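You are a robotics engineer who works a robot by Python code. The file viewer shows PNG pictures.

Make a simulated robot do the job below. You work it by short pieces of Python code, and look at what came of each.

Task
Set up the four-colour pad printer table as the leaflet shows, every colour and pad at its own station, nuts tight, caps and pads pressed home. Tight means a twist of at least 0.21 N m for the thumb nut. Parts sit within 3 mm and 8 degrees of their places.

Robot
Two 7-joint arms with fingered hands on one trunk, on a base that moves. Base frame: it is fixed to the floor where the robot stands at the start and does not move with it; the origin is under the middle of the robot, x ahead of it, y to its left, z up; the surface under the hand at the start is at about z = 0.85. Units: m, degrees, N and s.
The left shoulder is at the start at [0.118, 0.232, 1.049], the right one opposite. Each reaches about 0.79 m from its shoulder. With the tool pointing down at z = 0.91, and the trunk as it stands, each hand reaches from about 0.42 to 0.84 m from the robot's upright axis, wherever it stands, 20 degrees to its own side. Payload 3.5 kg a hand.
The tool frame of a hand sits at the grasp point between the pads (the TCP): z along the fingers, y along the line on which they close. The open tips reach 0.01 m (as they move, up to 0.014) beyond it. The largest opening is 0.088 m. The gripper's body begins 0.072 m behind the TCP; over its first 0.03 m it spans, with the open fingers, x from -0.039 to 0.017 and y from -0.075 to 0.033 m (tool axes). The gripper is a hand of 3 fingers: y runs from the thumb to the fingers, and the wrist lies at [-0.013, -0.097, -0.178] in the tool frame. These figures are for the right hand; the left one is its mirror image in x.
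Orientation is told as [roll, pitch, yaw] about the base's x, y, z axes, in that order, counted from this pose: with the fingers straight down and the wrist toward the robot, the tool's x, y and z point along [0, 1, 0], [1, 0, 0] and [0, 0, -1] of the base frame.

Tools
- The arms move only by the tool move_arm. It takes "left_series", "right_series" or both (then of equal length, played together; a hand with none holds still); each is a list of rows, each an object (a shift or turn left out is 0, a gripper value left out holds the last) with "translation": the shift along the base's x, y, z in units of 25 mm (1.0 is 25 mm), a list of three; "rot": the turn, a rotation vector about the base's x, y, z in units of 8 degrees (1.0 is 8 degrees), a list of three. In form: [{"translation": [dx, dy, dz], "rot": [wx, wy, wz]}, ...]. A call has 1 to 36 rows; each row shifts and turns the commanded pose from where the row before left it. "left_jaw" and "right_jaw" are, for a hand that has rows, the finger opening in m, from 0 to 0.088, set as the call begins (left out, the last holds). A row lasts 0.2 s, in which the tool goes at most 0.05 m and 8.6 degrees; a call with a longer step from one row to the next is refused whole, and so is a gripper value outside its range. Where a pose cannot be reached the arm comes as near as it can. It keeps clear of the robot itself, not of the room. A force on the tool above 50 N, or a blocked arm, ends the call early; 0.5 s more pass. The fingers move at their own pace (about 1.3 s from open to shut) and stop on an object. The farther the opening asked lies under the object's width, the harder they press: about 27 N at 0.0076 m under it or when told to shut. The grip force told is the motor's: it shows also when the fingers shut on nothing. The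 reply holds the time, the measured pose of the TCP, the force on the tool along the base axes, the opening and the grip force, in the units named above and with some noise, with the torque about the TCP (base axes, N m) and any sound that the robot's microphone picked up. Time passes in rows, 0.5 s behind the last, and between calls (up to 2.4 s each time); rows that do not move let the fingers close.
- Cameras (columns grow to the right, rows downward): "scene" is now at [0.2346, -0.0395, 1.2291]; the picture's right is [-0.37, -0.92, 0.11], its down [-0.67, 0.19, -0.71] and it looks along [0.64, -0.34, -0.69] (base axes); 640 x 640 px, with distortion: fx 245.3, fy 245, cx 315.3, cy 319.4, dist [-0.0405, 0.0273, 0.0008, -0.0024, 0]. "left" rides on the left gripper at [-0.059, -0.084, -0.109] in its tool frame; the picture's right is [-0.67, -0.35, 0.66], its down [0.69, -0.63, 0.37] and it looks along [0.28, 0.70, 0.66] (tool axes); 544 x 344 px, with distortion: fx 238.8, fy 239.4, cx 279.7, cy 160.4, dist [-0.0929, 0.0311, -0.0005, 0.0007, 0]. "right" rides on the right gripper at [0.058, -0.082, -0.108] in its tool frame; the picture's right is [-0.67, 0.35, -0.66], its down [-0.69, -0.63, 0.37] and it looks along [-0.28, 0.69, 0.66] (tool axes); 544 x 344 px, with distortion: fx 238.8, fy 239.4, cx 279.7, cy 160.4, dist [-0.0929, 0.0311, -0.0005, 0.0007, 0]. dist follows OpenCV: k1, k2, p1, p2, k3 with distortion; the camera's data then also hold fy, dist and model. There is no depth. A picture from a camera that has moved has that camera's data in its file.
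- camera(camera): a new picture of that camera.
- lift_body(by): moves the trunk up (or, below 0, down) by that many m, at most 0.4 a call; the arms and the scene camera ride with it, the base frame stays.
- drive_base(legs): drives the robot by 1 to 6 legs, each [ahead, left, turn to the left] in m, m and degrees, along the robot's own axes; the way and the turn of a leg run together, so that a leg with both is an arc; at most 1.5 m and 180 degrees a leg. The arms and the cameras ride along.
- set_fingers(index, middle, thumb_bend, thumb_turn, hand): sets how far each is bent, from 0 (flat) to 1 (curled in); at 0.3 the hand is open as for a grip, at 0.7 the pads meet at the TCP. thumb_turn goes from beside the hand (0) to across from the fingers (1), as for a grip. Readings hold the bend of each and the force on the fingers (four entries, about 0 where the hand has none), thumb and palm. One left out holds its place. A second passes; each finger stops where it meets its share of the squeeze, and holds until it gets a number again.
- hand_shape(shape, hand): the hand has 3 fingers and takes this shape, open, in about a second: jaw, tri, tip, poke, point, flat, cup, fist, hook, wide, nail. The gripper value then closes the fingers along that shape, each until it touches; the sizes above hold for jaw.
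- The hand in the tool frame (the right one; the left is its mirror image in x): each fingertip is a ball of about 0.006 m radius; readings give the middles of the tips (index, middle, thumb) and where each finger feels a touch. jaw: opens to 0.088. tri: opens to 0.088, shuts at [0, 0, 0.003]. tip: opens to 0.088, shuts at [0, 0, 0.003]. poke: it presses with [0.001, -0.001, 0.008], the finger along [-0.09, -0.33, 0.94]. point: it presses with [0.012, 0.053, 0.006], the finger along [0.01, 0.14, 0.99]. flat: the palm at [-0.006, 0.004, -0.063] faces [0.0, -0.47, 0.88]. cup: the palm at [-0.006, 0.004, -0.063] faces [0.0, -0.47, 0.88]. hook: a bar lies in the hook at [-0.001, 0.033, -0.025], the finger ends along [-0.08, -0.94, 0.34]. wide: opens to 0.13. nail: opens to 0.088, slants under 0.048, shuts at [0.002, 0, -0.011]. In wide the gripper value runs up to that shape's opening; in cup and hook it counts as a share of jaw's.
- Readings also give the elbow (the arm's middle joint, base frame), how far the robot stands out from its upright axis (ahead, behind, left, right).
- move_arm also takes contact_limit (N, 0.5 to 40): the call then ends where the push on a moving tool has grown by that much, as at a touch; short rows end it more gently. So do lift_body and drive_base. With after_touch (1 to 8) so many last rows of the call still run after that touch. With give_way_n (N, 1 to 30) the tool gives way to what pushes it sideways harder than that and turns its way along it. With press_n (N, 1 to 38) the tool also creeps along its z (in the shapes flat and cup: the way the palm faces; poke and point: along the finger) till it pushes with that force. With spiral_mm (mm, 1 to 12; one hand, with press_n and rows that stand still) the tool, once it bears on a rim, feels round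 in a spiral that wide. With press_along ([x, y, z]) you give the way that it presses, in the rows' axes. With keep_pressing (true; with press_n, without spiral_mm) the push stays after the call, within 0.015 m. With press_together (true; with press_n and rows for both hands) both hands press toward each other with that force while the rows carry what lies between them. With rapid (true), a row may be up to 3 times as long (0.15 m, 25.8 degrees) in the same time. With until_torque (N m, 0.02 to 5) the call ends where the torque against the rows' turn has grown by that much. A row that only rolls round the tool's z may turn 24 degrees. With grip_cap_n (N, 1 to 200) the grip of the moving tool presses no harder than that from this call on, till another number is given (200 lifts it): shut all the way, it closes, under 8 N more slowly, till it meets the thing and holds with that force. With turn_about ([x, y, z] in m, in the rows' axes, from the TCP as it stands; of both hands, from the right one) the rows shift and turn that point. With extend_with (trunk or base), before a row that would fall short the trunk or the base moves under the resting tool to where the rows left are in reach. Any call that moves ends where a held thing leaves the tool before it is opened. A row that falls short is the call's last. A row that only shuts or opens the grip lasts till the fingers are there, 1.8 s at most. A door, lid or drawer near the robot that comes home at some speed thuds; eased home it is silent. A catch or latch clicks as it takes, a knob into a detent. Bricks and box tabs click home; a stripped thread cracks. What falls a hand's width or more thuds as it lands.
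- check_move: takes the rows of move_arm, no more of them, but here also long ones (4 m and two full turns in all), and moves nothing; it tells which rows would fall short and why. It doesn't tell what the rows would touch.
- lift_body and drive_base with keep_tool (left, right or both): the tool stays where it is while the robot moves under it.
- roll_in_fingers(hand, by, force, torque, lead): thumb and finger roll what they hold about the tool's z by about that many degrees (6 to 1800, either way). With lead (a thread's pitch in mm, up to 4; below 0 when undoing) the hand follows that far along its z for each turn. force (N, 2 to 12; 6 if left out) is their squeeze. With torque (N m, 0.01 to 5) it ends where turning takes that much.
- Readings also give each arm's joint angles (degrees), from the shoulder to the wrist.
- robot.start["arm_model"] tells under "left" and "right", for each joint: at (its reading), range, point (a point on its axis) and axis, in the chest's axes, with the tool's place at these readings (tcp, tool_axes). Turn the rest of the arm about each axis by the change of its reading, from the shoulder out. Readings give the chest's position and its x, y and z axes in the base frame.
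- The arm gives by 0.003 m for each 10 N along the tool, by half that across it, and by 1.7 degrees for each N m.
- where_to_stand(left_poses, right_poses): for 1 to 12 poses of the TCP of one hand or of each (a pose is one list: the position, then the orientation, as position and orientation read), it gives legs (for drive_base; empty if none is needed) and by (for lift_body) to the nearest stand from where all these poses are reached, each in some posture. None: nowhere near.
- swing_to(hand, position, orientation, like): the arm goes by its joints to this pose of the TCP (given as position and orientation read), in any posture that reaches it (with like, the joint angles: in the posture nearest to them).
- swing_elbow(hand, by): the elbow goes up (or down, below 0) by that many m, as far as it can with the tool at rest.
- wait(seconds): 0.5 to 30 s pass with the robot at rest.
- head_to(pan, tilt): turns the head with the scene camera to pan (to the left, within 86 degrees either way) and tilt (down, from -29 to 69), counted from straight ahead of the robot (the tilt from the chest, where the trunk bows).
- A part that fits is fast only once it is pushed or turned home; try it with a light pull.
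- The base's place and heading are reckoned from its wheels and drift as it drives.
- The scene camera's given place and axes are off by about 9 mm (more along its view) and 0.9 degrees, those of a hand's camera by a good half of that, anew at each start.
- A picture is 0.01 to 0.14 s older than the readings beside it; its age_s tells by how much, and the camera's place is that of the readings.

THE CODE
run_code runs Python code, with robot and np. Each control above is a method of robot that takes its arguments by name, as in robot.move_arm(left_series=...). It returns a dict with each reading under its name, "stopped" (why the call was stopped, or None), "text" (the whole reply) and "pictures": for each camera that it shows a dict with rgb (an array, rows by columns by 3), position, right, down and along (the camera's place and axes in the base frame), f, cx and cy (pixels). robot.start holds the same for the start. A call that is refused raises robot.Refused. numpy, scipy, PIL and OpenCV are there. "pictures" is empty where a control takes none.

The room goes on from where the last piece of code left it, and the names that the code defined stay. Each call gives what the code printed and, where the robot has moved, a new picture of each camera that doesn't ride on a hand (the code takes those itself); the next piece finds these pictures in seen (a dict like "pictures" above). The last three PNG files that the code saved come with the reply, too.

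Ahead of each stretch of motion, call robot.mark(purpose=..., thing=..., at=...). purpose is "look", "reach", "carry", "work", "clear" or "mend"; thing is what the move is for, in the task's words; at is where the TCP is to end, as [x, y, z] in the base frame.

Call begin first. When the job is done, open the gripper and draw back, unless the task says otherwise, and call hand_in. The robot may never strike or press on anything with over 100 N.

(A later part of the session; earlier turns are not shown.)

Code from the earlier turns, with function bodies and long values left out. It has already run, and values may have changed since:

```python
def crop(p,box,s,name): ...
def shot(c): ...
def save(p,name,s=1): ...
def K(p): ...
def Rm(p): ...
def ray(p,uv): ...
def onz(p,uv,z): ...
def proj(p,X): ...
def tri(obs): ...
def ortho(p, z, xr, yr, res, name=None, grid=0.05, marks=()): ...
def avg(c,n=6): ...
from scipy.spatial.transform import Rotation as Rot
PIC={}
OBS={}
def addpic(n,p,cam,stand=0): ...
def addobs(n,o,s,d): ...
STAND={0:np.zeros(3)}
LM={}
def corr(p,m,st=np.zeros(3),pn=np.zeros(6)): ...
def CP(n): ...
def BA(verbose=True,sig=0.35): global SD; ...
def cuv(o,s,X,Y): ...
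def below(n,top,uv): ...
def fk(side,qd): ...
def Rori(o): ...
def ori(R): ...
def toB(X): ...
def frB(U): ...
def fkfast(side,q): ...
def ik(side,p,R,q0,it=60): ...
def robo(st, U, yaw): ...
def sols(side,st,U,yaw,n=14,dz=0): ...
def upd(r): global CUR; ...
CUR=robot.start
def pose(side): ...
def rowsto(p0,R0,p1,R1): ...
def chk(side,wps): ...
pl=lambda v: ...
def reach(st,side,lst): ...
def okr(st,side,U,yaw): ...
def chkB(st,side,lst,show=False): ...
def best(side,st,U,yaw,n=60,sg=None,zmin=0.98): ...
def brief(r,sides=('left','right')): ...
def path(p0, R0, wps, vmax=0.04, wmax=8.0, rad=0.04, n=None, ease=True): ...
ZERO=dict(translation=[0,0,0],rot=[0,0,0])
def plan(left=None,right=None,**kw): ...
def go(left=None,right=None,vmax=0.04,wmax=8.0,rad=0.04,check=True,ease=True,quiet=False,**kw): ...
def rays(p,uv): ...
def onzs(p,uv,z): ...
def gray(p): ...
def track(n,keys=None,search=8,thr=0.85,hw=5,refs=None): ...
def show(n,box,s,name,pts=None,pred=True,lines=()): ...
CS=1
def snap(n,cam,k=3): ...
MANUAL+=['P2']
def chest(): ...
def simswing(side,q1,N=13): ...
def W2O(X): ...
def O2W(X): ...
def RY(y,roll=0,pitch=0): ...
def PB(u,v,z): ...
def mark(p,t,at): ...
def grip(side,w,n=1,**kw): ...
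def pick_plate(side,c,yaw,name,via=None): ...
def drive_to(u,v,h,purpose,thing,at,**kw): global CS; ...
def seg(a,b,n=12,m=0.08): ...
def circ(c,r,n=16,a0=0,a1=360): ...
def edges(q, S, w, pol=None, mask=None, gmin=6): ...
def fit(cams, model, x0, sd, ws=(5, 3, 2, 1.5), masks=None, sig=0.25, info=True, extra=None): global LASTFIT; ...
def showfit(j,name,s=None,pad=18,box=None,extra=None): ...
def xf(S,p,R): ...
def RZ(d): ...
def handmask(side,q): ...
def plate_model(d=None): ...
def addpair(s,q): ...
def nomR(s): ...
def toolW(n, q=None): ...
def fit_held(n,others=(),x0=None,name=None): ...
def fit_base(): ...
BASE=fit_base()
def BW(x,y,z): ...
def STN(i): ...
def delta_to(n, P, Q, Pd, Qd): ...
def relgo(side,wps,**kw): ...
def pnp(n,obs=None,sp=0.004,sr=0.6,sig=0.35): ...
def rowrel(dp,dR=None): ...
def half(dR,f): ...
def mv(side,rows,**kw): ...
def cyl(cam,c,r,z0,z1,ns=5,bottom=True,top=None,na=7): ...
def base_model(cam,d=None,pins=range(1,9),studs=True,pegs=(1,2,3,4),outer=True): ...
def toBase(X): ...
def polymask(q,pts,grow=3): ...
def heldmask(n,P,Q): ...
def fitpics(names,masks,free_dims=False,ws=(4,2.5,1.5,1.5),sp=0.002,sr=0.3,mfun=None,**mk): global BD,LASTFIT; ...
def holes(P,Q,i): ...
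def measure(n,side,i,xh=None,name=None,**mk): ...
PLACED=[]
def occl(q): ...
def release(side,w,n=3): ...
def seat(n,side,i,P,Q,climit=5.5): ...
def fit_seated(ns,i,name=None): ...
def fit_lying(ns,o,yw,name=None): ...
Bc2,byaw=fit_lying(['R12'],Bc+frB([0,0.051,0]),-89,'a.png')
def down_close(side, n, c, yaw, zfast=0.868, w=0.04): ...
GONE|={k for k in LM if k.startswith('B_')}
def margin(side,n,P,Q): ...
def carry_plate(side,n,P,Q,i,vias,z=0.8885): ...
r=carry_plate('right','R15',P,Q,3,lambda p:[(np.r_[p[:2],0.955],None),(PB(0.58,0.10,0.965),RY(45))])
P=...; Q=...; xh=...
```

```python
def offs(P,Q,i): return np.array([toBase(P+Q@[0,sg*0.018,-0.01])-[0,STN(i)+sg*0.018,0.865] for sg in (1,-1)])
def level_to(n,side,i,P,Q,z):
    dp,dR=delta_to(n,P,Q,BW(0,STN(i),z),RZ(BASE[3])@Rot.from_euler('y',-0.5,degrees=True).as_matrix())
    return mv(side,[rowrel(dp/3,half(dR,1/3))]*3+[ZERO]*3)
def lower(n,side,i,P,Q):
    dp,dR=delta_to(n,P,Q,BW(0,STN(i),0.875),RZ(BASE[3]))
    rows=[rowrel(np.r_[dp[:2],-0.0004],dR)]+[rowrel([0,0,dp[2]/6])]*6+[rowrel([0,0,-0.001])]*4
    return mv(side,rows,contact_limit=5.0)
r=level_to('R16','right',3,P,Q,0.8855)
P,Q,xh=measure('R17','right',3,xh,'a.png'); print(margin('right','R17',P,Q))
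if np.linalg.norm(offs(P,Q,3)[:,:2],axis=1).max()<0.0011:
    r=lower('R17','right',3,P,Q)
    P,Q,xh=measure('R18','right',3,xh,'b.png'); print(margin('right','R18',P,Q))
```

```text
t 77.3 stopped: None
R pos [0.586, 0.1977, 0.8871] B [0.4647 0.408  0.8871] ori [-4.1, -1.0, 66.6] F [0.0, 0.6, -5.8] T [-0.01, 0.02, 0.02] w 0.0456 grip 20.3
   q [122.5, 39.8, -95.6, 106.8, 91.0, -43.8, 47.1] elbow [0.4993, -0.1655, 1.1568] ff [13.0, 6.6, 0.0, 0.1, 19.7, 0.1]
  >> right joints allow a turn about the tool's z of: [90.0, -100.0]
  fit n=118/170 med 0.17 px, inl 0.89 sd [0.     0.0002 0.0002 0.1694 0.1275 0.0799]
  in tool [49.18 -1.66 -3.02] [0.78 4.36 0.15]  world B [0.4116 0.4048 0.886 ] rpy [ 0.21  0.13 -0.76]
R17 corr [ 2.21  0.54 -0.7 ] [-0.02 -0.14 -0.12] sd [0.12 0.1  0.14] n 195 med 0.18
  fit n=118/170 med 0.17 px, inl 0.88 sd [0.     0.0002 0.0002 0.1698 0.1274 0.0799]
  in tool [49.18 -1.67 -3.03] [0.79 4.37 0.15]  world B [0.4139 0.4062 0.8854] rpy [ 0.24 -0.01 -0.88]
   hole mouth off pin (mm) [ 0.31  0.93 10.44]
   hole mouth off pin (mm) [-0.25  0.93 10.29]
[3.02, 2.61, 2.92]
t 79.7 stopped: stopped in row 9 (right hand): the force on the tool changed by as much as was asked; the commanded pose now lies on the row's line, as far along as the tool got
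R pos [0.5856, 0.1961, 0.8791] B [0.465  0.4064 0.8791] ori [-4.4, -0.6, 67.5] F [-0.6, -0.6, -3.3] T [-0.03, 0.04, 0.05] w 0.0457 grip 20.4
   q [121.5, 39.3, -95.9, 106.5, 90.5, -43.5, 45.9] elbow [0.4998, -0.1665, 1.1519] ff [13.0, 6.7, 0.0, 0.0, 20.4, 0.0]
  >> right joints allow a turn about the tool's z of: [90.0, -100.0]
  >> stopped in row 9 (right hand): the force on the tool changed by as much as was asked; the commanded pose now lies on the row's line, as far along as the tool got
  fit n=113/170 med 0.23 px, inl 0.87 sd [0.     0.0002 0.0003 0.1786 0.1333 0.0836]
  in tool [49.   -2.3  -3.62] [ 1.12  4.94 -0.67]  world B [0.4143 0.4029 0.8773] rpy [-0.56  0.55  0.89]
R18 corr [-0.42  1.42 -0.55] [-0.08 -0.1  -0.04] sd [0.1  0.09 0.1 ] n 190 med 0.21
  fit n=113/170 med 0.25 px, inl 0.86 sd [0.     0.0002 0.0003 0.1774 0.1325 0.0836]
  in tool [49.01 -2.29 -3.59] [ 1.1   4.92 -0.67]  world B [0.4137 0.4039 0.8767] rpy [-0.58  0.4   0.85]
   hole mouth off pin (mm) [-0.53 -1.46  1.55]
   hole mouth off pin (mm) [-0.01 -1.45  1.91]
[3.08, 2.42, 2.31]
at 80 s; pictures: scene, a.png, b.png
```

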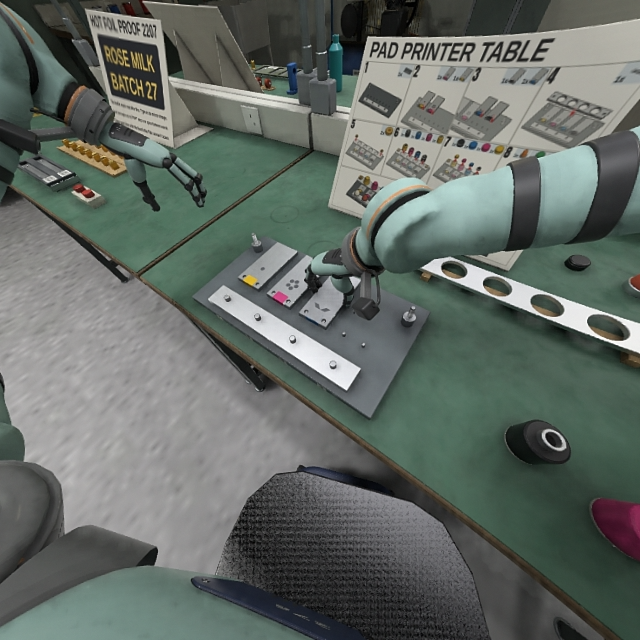

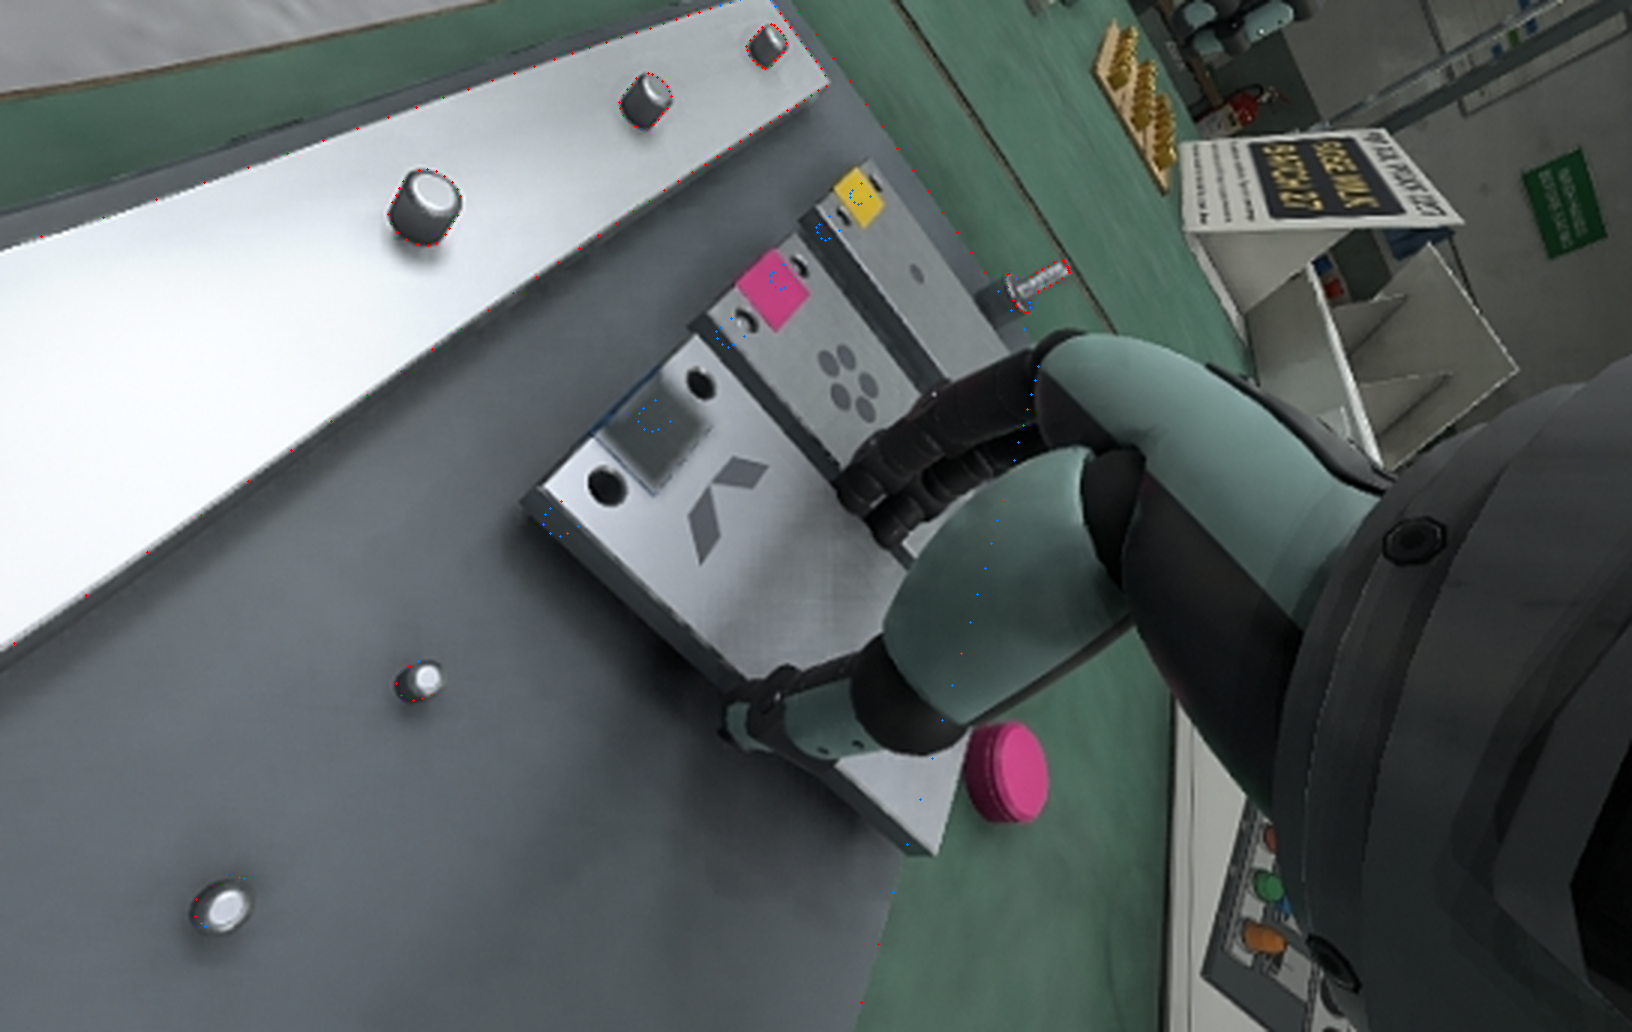

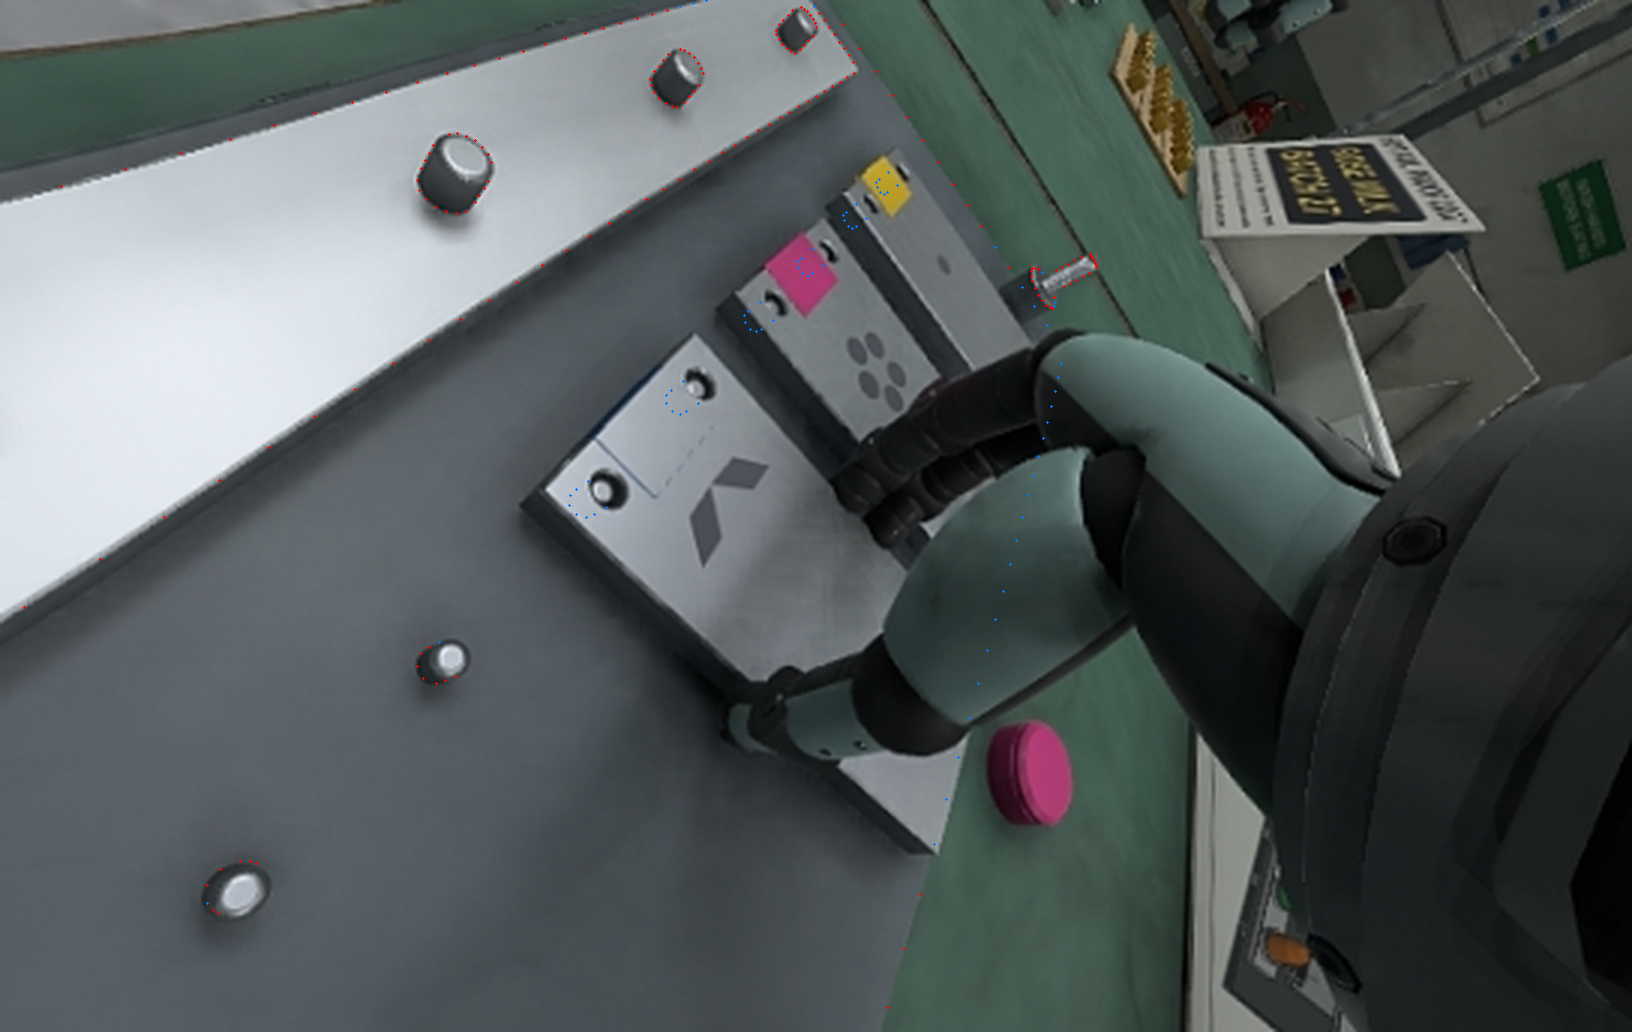

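```python
Kc=np.mean([LM['K_'+k] for k in 'abcd'],0); print(toB(Kc))
p,R=pose('right'); Kh=W2O([Kc[0],Kc[1],0.93])
for via in [PB(0.55,0.0,0.98),PB(0.6,-0.15,0.98)]:
    rows=path(p,R,[(p+[0,0,0.08],None),(via,RY(110)),(Kh+[0,0,0.04],RY(180)),(Kh-[0,0,0.07],None)],rad=0.06); print(len(rows),robot.check_move(right_series=rows[:36])['text'])
def emul(st,side,lst):
    # check from the present posture, as if the base stood at st
    x,y,hd=CUR['robot x, y, heading']; w=[]
    for it in lst:
        U,yw=it[:2]; p_,yy=robo(st,U,yw); w.append((RZ(hd)@p_+[x,y,0],[0,0,yy+hd]))
    return chk(side,w).split('\n')[0]
for st in [(0.05,0.05,22),(0.05,-0.05,22),(0.05,-0.15,22),(0.0,-0.15,22),(0.05,0.0,0),(0.03,-0.15,0),(0.03,-0.3,0),(0.0,-0.3,22)]:
    x,y,hd=CUR['robot x, y, heading']
    p1,y1=robo(st,(0.408,-0.459,0.97),180)
    w=[(p+[0,0,0.08],ori(R)),(PB(0.55,0.0,0.98),[0,0,90]),(RZ(hd)@p1+[x,y,0],[0,0,y1]),(RZ(hd)@p1+[x,y,-0.112],[0,0,y1])]
    print(st,chk('right',w).split('\n')[0][:160])
```

```text
[ 0.409  -0.4595  0.8594]
28 right hand would fall short: row 14, 15, 16, 17, 18, 19, 20, 21, 22, 23, 24, 25 (row 14: joint 1, 5 at its end (1 is at the shoulder); short by 0.029 m and 4.0 degrees; another posture of the arm reaches the last pose; with extend_with the robot looks for a place from which the rows are in reach)
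right fingertips at the last pose, as now bent (base frame): [[0.172, -0.573, 0.855], [0.176, -0.56, 0.855], [0.231, -0.592, 0.856]]
29 right hand would fall short: row 15, 16, 17, 18, 19, 20, 21, 22, 23, 24, 25, 26 (row 15: joint 1, 5 at its end (1 is at the shoulder); short by 0.011 m and 1.0 degrees; another posture of the arm reaches the last pose; with extend_with the robot looks for a place from which the rows are in reach)
right fingertips at the last pose, as now bent (base frame): [[0.171, -0.573, 0.855], [0.176, -0.56, 0.855], [0.231, -0.591, 0.856]]
(0.05, 0.05, 22) right hand would fall short: row 3, 4 (row 3: joint 5 at its end (1 is at the shoulder); short by 0.393 m and 69.0 degrees; another posture of the arm reaches t
(0.05, -0.05, 22) right hand would fall short: row 3, 4 (row 3: joint 5 at its end (1 is at the shoulder); short by 0.302 m and 69.0 degrees; another posture of the arm reaches t
(0.05, -0.15, 22) right hand would fall short: row 3, 4 (row 3: joint 5 at its end (1 is at the shoulder); short by 0.219 m and 69.0 degrees; another posture of the arm reaches t
(0.0, -0.15, 22) right hand would fall short: row 3, 4 (row 3: joint 5 at its end (1 is at the shoulder); short by 0.191 m and 69.0 degrees; another posture of the arm reaches t
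(0.05, 0.0, 0) right hand would fall short: row 3, 4 (row 3: joint 5 at its end (1 is at the shoulder); short by 0.15 m and 91.0 degrees; another posture of the arm reaches th
(0.03, -0.15, 0) right hand would fall short: row 3, 4 (row 3: joint 5 at its end (1 is at the shoulder); short by 0.035 m and 91.0 degrees; another posture of the arm reaches t
(0.03, -0.3, 0) right hand would fall short: row 3, 4 (row 3: joint 5 at its end (1 is at the shoulder); short by 0.163 m and 91.0 degrees; another posture of the arm reaches t
(0.0, -0.3, 22) right hand would fall short: row 3, 4 (row 3: joint 5 at its end (1 is at the shoulder); short by 0.094 m and 69.0 degrees; another posture of the arm reaches t
at 80 s; pictures: scene
```

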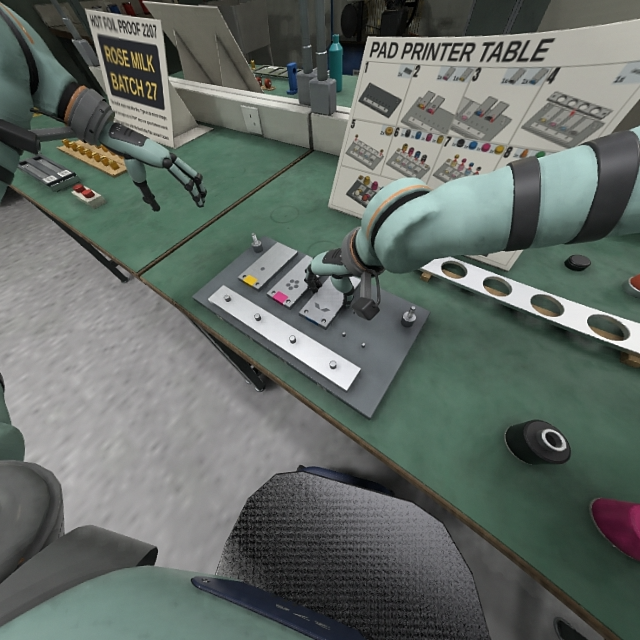

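```python
def sheet(side,st,U,yaw,cond,n=40,zmin=0.97):
    s=[x for x in sols(side,st,U,yaw,n=n) if cond(x[0]) and x[1][2]>zmin]
    return max(s,key=lambda x:x[2]) if s else None
cond=lambda q:q[5]<0 and q[4]>30 and q[2]<30
for st in [(0.05,0.14,22.6),(0.05,0.0,22.6),(0.05,-0.2,22.6),(0.03,-0.4,22.6),(0.03,-0.55,22.6),(0.03,-0.6,40)]:
    print(st)
    for z,yw in [(0.86,180),(0.94,180),(0.94,150),(0.94,120)]:
        print('   ',z,yw,sheet('right',st,(0.409,-0.4595,z),yw,cond))
```

```text
(0.05, 0.14, 22.6)
    0.86 180 (array([  87.,  134., -113.,   80.,  150., -123., -160.]), array([ 0.03, -0.5 ,  1.14]), np.float64(12.0))
    0.94 180 None
    0.94 150 None
    0.94 120 None
(0.05, 0.0, 22.6)
    0.86 180 (array([ 101.,  143., -108.,  112.,  159., -138., -119.]), array([-0.01, -0.49,  1.12]), np.float64(4.0))
    0.94 180 None
    0.94 150 None
    0.94 120 None
(0.05, -0.2, 22.6)
    0.86 180 None
    0.94 180 None
    0.94 150 None
    0.94 120 None
(0.03, -0.4, 22.6)
    0.86 180 (array([ 91.,  82., -73., 130., 161., -98., -64.]), array([ 0.29, -0.48,  1.08]), np.float64(3.0))
    0.94 180 None
    0.94 150 None
    0.94 120 (array([ 42.,  87.,  -1., 138., 153., -90.,  -7.]), array([ 0.21, -0.53,  1.03]), np.float64(6.0))
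(0.03, -0.55, 22.6)
    0.86 180 (array([104.,  53., -81., 110., 159., -91., -59.]), array([ 0.4 , -0.36,  1.08]), np.float64(5.0))
    0.94 180 None
    0.94 150 (array([ 94.,  59., -56., 117., 153., -91., -22.]), array([ 0.37, -0.4 ,  1.06]), np.float64(11.0))
    0.94 120 (array([ 94.,  68., -55., 128., 133., -74.,   5.]), array([ 0.35, -0.43,  1.07]), np.float64(16.0))
(0.03, -0.6, 40)
    0.86 180 (array([  77.,   65.,  -52.,  119.,  153., -101.,  -39.]), array([ 0.34, -0.44,  1.  ]), np.float64(11.0))
    0.94 180 None
    0.94 150 (array([ 72.,  68., -30., 126., 150., -99.,  -5.]), array([ 0.32, -0.46,  1.01]), np.float64(14.0))
    0.94 120 (array([ 80.,  86., -42., 137., 131., -71.,  12.]), array([ 0.27, -0.5 ,  1.07]), np.float64(7.0))
at 80 s; pictures: none, as the robot has not moved
```

```python
p_,R_=toolW('L8')
stud=np.vstack([cyl([0,0],np.array([0.027,0.056]),0.004,0,0.032,ns=0,bottom=True,na=2)[:0]]+[circ((0.027,0.056,-z),0.004,10) for z in np.linspace(0.008,0.031,5)]+[circ((0.027,0.056,-z),0.010,16) for z in (0.0,0.007)])
Sx=stud[:,:3]@R_.T+p_
for n,name in [('R7','a.png'),('P5','b.png')]:
    uv=proj(CP(n),Sx).mean(0); box=(int(uv[0])-40,max(0,int(uv[1])-45),int(uv[0])+40,int(uv[1])+35)
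    show(n,box,11,name,pts={},lines=[Sx])
for st in [(-0.03,-0.45,0),(0.0,-0.45,22),(0.0,-0.35,0),(0.03,-0.25,-25),(-0.03,-0.55,22),(0.0,-0.35,-15)]:
    print(st,emul(st,'left',[((0.409,-0.4595,0.96),0),((0.409,-0.4595,0.858),0)])[:150])
for st in [(0.05,0.14,22.6),(0.03,0.25,22.6),(0.0,0.3,22.6),(0.0,0.3,0),(0,0.45,0),(0,0.2,10)]:
    print(st,emul(st,'left',[((0.465,0.329,0.96),-90),((0.465,0.329,0.875),-90)])[:150])
```

```text
(-0.03, -0.45, 0) left hand would fall short: row 1, 2 (row 1: the arm would meet the other arm; short by 0.081 m and 15.0 degrees; the last pose is in reach with the t
(0.0, -0.45, 22) left hand would fall short: row 1, 2 (row 1: the arm would meet the other arm; short by 0.258 m and 23.0 degrees; the last pose is in reach with the t
(0.0, -0.35, 0) left hand would fall short: row 1, 2 (row 1: the arm would meet the other arm; short by 0.19 m and 27.0 degrees; the last pose is in reach with the tr
(0.03, -0.25, -25) left hand would fall short: row 1, 2 (row 1: the arm would meet the other arm; short by 0.105 m and 23.0 degrees; another posture of the arm reaches t
(-0.03, -0.55, 22) left hand would fall short: row 1, 2 (row 1: the arm would meet the other arm; short by 0.153 m and 16.0 degrees; the last pose is in reach with the t
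(0.0, -0.35, -15) left hand would fall short: row 1, 2 (row 1: the arm would meet the other arm; short by 0.073 m and 16.0 degrees; another posture of the arm reaches t
(0.05, 0.14, 22.6) left hand would fall short: row 1, 2 (row 1: the arm would meet the other arm; short by 0.081 m and 9.0 degrees; the last pose is in reach with the tr
(0.03, 0.25, 22.6) left hand would fall short: row 1, 2 (row 1: the arm would meet the other arm; short by 0.19 m and 16.0 degrees; the last pose is in reach with the tr
(0.0, 0.3, 22.6) left hand would fall short: row 1, 2 (row 1: the arm would meet the other arm; short by 0.239 m and 18.0 degrees; the last pose is in reach with the t
(0.0, 0.3, 0) left hand would fall short: row 1, 2 (row 1: the arm would meet the other arm; short by 0.058 m and 3.0 degrees; another posture of the arm reaches th
(0, 0.45, 0) left hand would fall short: row 1, 2 (row 1: the arm would meet the other arm; short by 0.189 m and 6.0 degrees; the last pose is in reach with the tr
(0, 0.2, 10) left hand would fall short: row 1, 2 (row 1: the arm would meet the other arm; short by 0.034 m and 3.0 degrees; another posture of the arm reaches th
at 80 s; pictures: scene, a.png, b.png
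```

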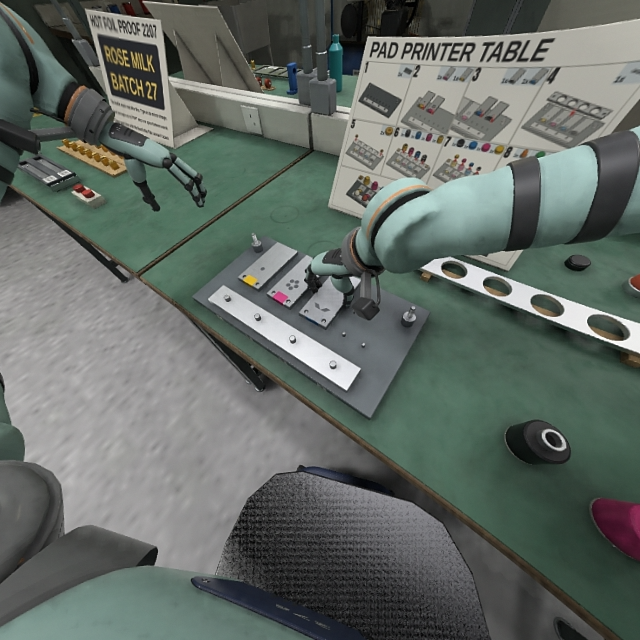

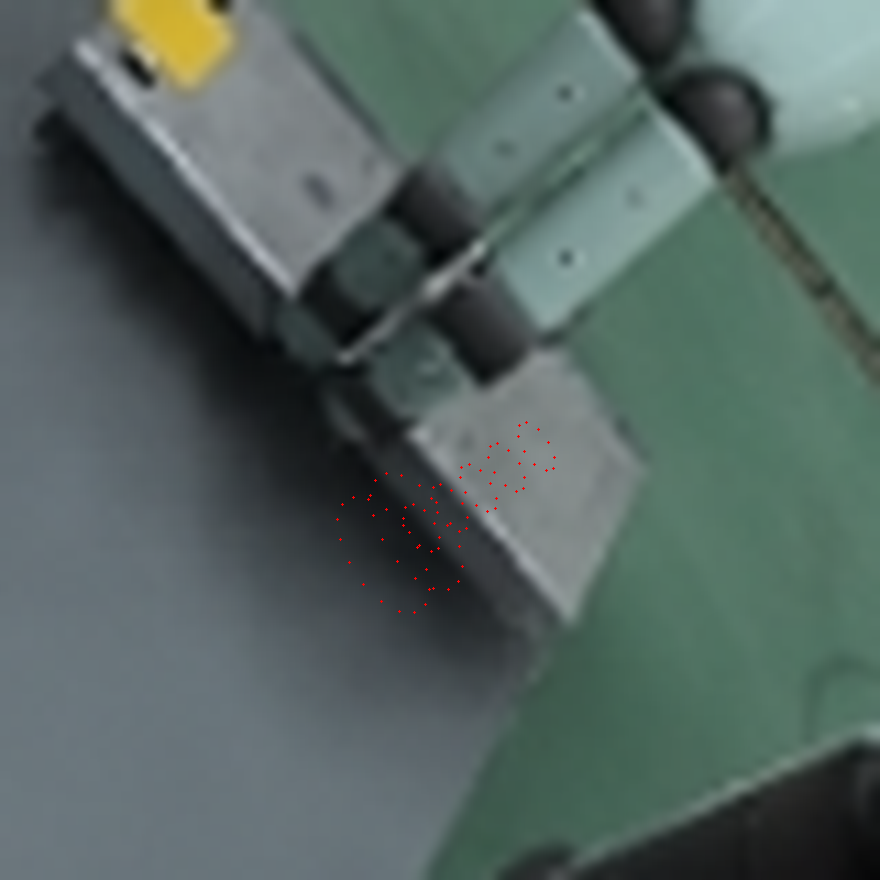

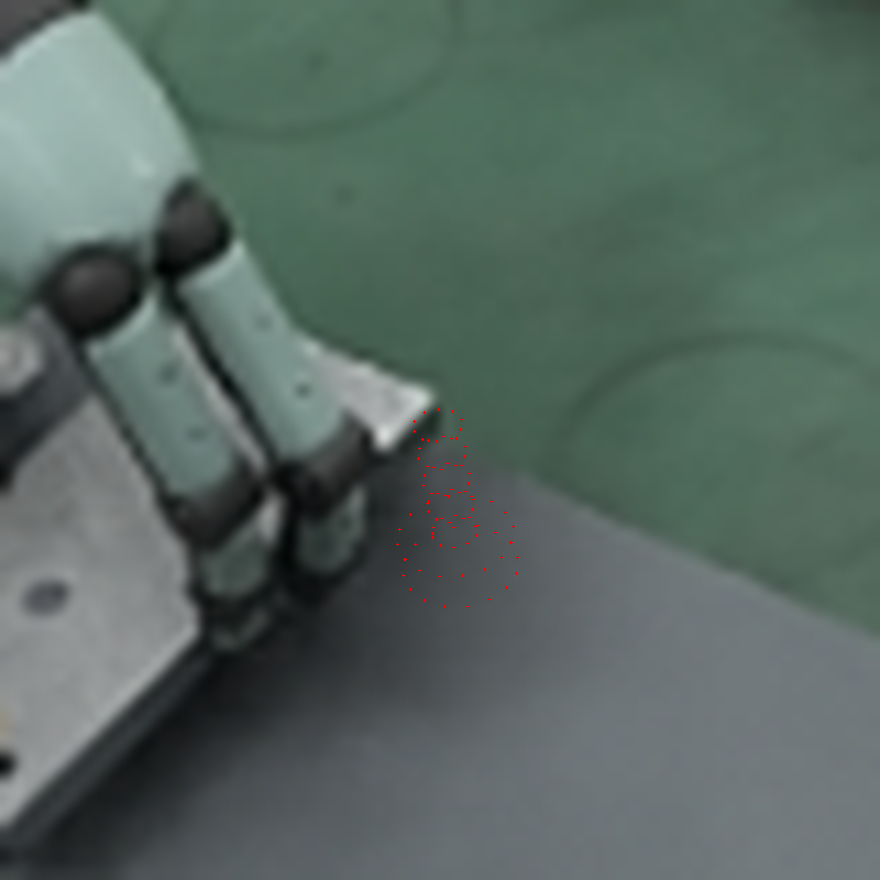

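```python
def rob2odo(st,U,yw):
    x,y,hd=CUR['robot x, y, heading']; p_,yy=robo(st,U,yw); return RZ(hd)@p_+[x,y,0],Rori([0,0,yy+hd])
S4=(0.0,0.33,8)
pr,Rr=pose('right'); pl_,Rl=pose('left')
TR=rob2odo(S4,(0.60,0.0,1.0),0)
for R2 in [(-0.03,-0.47,8),(-0.03,-0.55,8),(0.0,-0.5,0),(-0.02,-0.45,-5),(0.0,-0.4,-15)]:
    TL=rob2odo(R2,(0.409,-0.4595,0.96),0)
    a=plan(left=[TL],right=[(pr+[0,0,0.09],None),TR])
    a={'left_series':[ZERO]*6+a['left_series']+[rowrel([0,0,-0.05])]*2,'right_series':a['right_series']+[ZERO]*8}
    print(R2,len(a['left_series']),robot.check_move(**a)['text'].split('\n')[0][:200])
```

```text
(-0.03, -0.47, 8) 25 every row is in reach
(-0.03, -0.55, 8) 25 every row is in reach
(0.0, -0.5, 0) 25 every row is in reach
(-0.02, -0.45, -5) 25 every row is in reach
(0.0, -0.4, -15) 25 every row is in reach
at 80 s; pictures: scene
```

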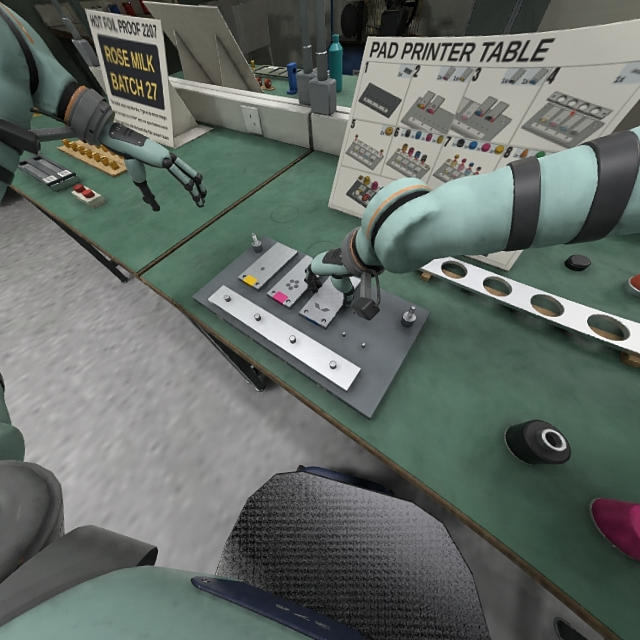

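```python
R2=(-0.03,-0.47,8); TL=rob2odo(R2,(0.409,-0.4595,0.96),0)
a=plan(left=[TL],right=[(pr+[0,0,0.09],None),TR])
a={'left_series':[ZERO]*9+a['left_series'],'right_series':[ZERO]*3+a['right_series']+[ZERO]*6}
t=robot.check_move(**a)['text']; print(t)
mark('clear','blue plate',TR[0])
if 'fall short' not in t:
    r=upd(robot.move_arm(**a,right_jaw=0.063,left_jaw=0.072)); brief(r); PLACED.append(3)
    snap('P8','scene',2); snap('L13','left',2)
    crop(PIC['P8']['p'],(190,200,450,420),5,'a.png'); save(PIC['L13']['p'],'b.png',2.5)
```

```text
every row is in reach
left fingertips at the last pose, as now bent (base frame): [[0.576, 0.044, 0.956], [0.578, 0.057, 0.957], [0.497, 0.06, 0.957]]
right fingertips at the last pose, as now bent (base frame): [[0.679, -0.304, 0.995], [0.678, -0.318, 0.995], [0.617, -0.301, 0.996]]
t 86.9 stopped: None
L pos [0.5372, 0.0534, 0.9599] B [0.4752 0.2561 0.9599] ori [0.3, 0.0, -7.9] F [0.3, 0.4, 0.3] T [-0.02, 0.01, -0.01] w 0.0726 grip 0.0
   q [119.0, 35.9, -72.7, 118.9, 108.9, -115.1, 139.2] elbow [0.5061, 0.3608, 1.1509] ff [0.0, 0.0, 0.0, 0.1, 0.0, 0.0]
R pos [0.6479, -0.3068, 0.9981] B [ 0.7161 -0.0338  0.9981] ori [0.1, 0.0, -8.3] F [0.2, -0.3, 0.4] T [0.0, -0.03, -0.01] w 0.0644 grip 0.0
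   q [133.9, 104.2, -109.1, 107.2, 106.7, -72.4, 59.9] elbow [0.2768, -0.4045, 1.1644] ff [0.1, 0.0, 0.0, 0.1, 0.0, 0.0]
  >> left joints allow a turn about the tool's z of: [140.0, -70.0]
  >> right joints allow a turn about the tool's z of: [100.0, -70.0]
at 87 s; pictures: scene, a.png, b.png
```

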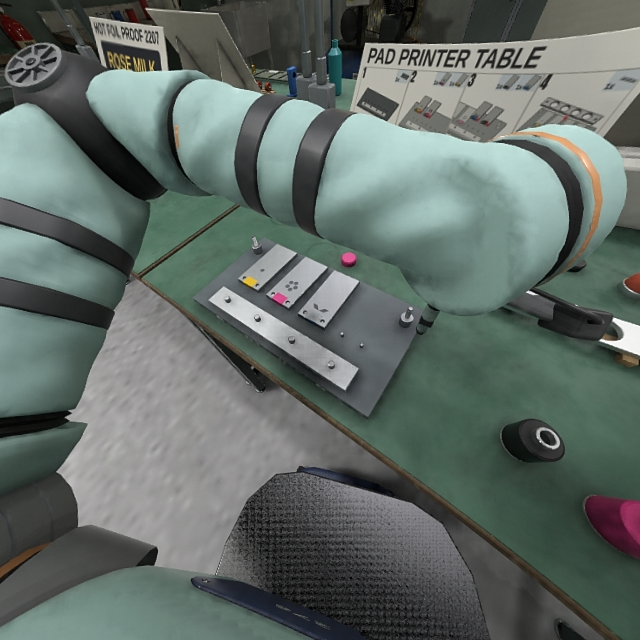

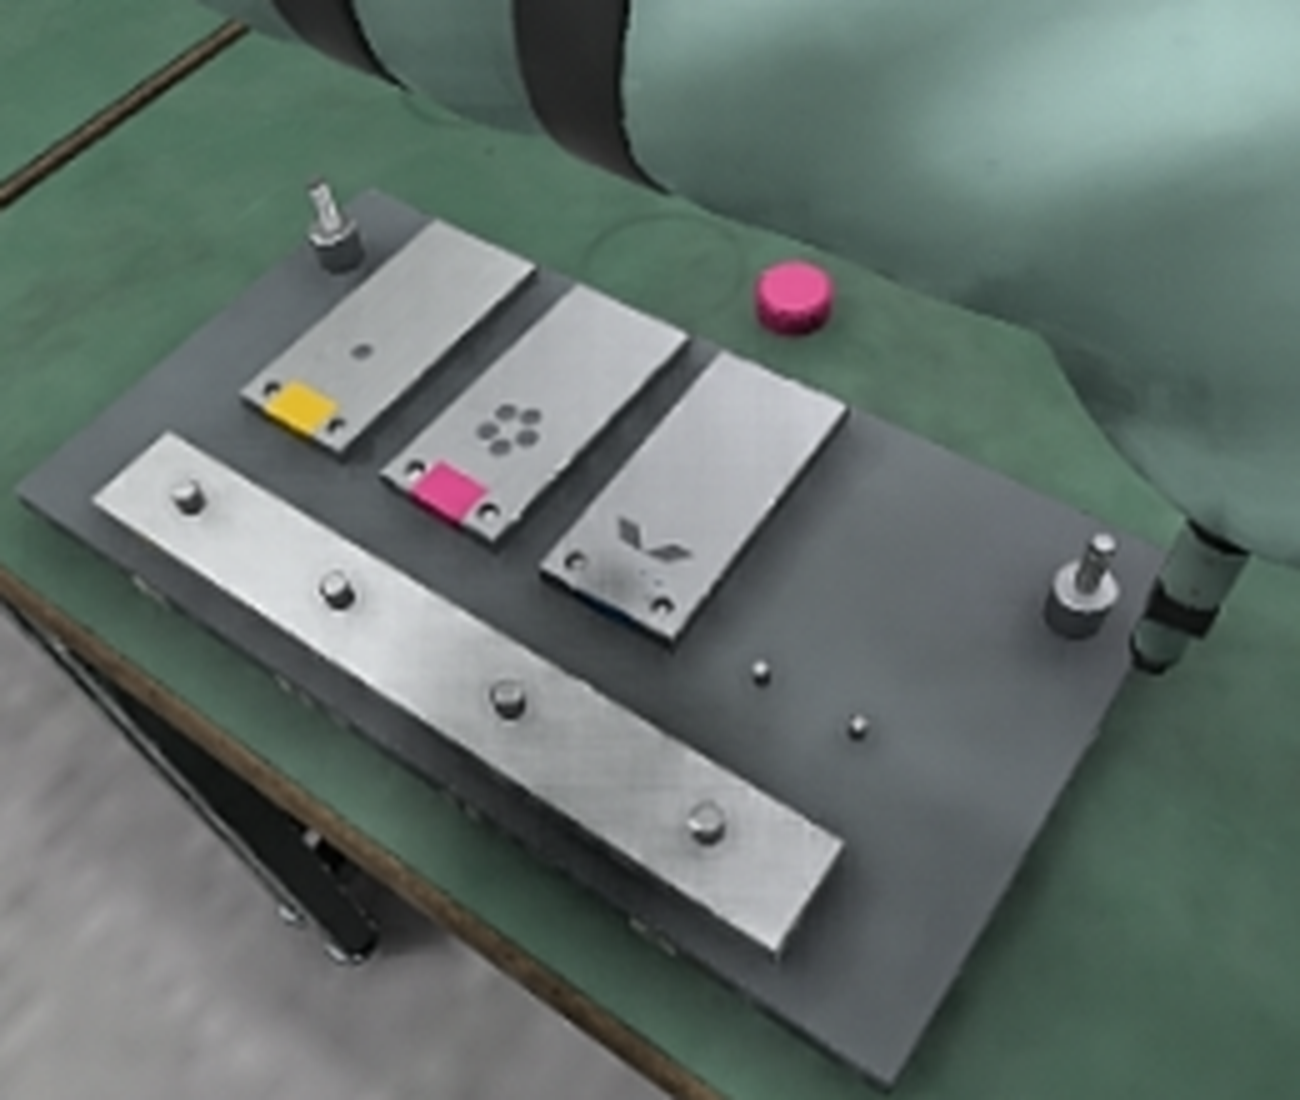

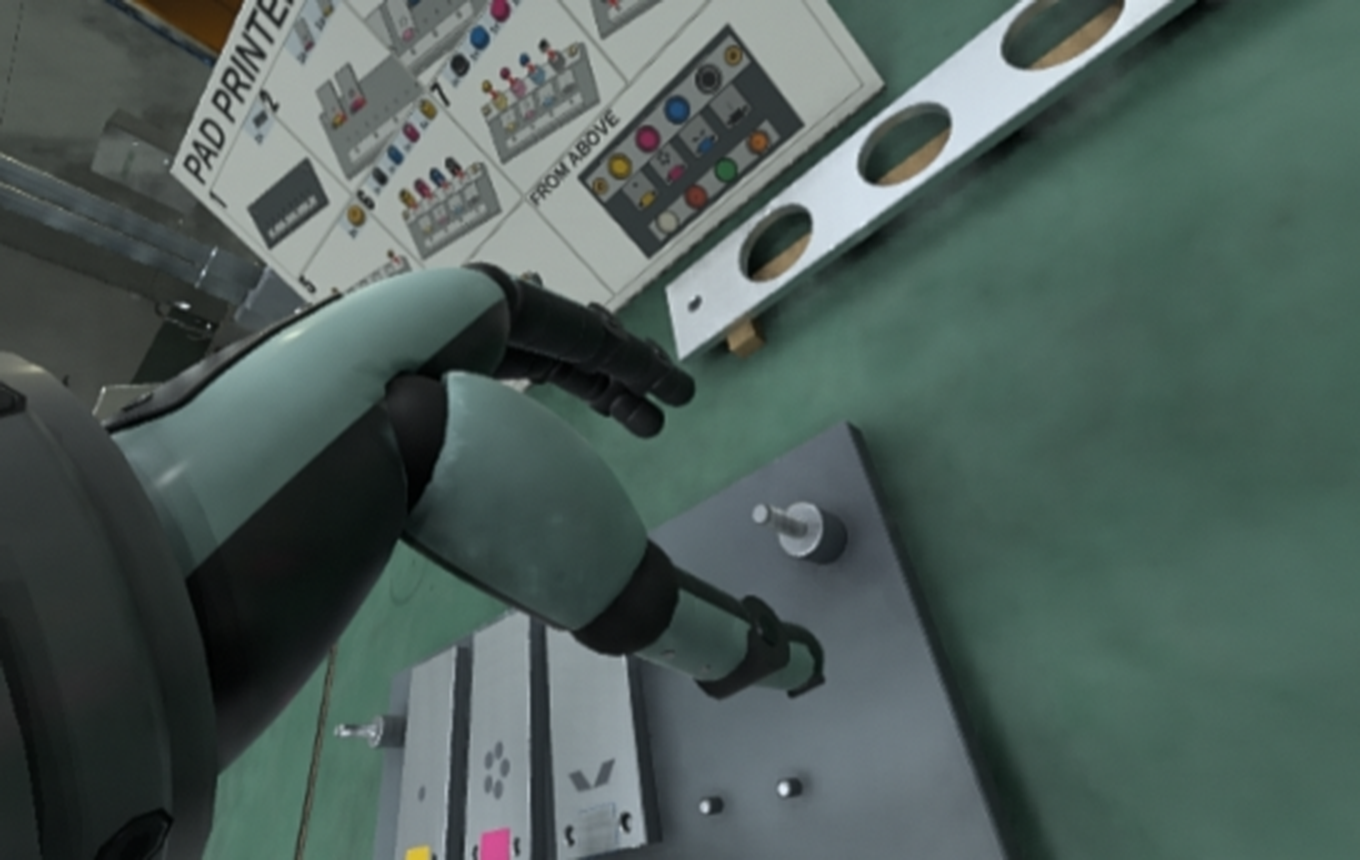

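```python
r=drive_to(*R2,'reach','black plate',W2O([Kc[0],Kc[1],0.96]))
snap('L14','left',2); snap('P9','scene',2)
for n in ['L14','P9']: OBS[n]=track(n,search=14,refs=MANUAL+['R2','R3'],thr=0.88); print(n,list(OBS[n]))
show('L14',(0,0,544,344),2.8,'a.png'); show('P9',(0,100,640,500),2.2,'b.png')
```

```text
leg [-0.2387 -0.5663] -14.422370805631523 -> [-0.211, -0.4267, -15.5] None
L14 ['rFR', 'K_b', 'cupB']
P9 ['nut1', 'rBR', 'rFR', 'K_b', 'K_h2', 'cupB']
at 91 s; pictures: scene, a.png, b.png
```

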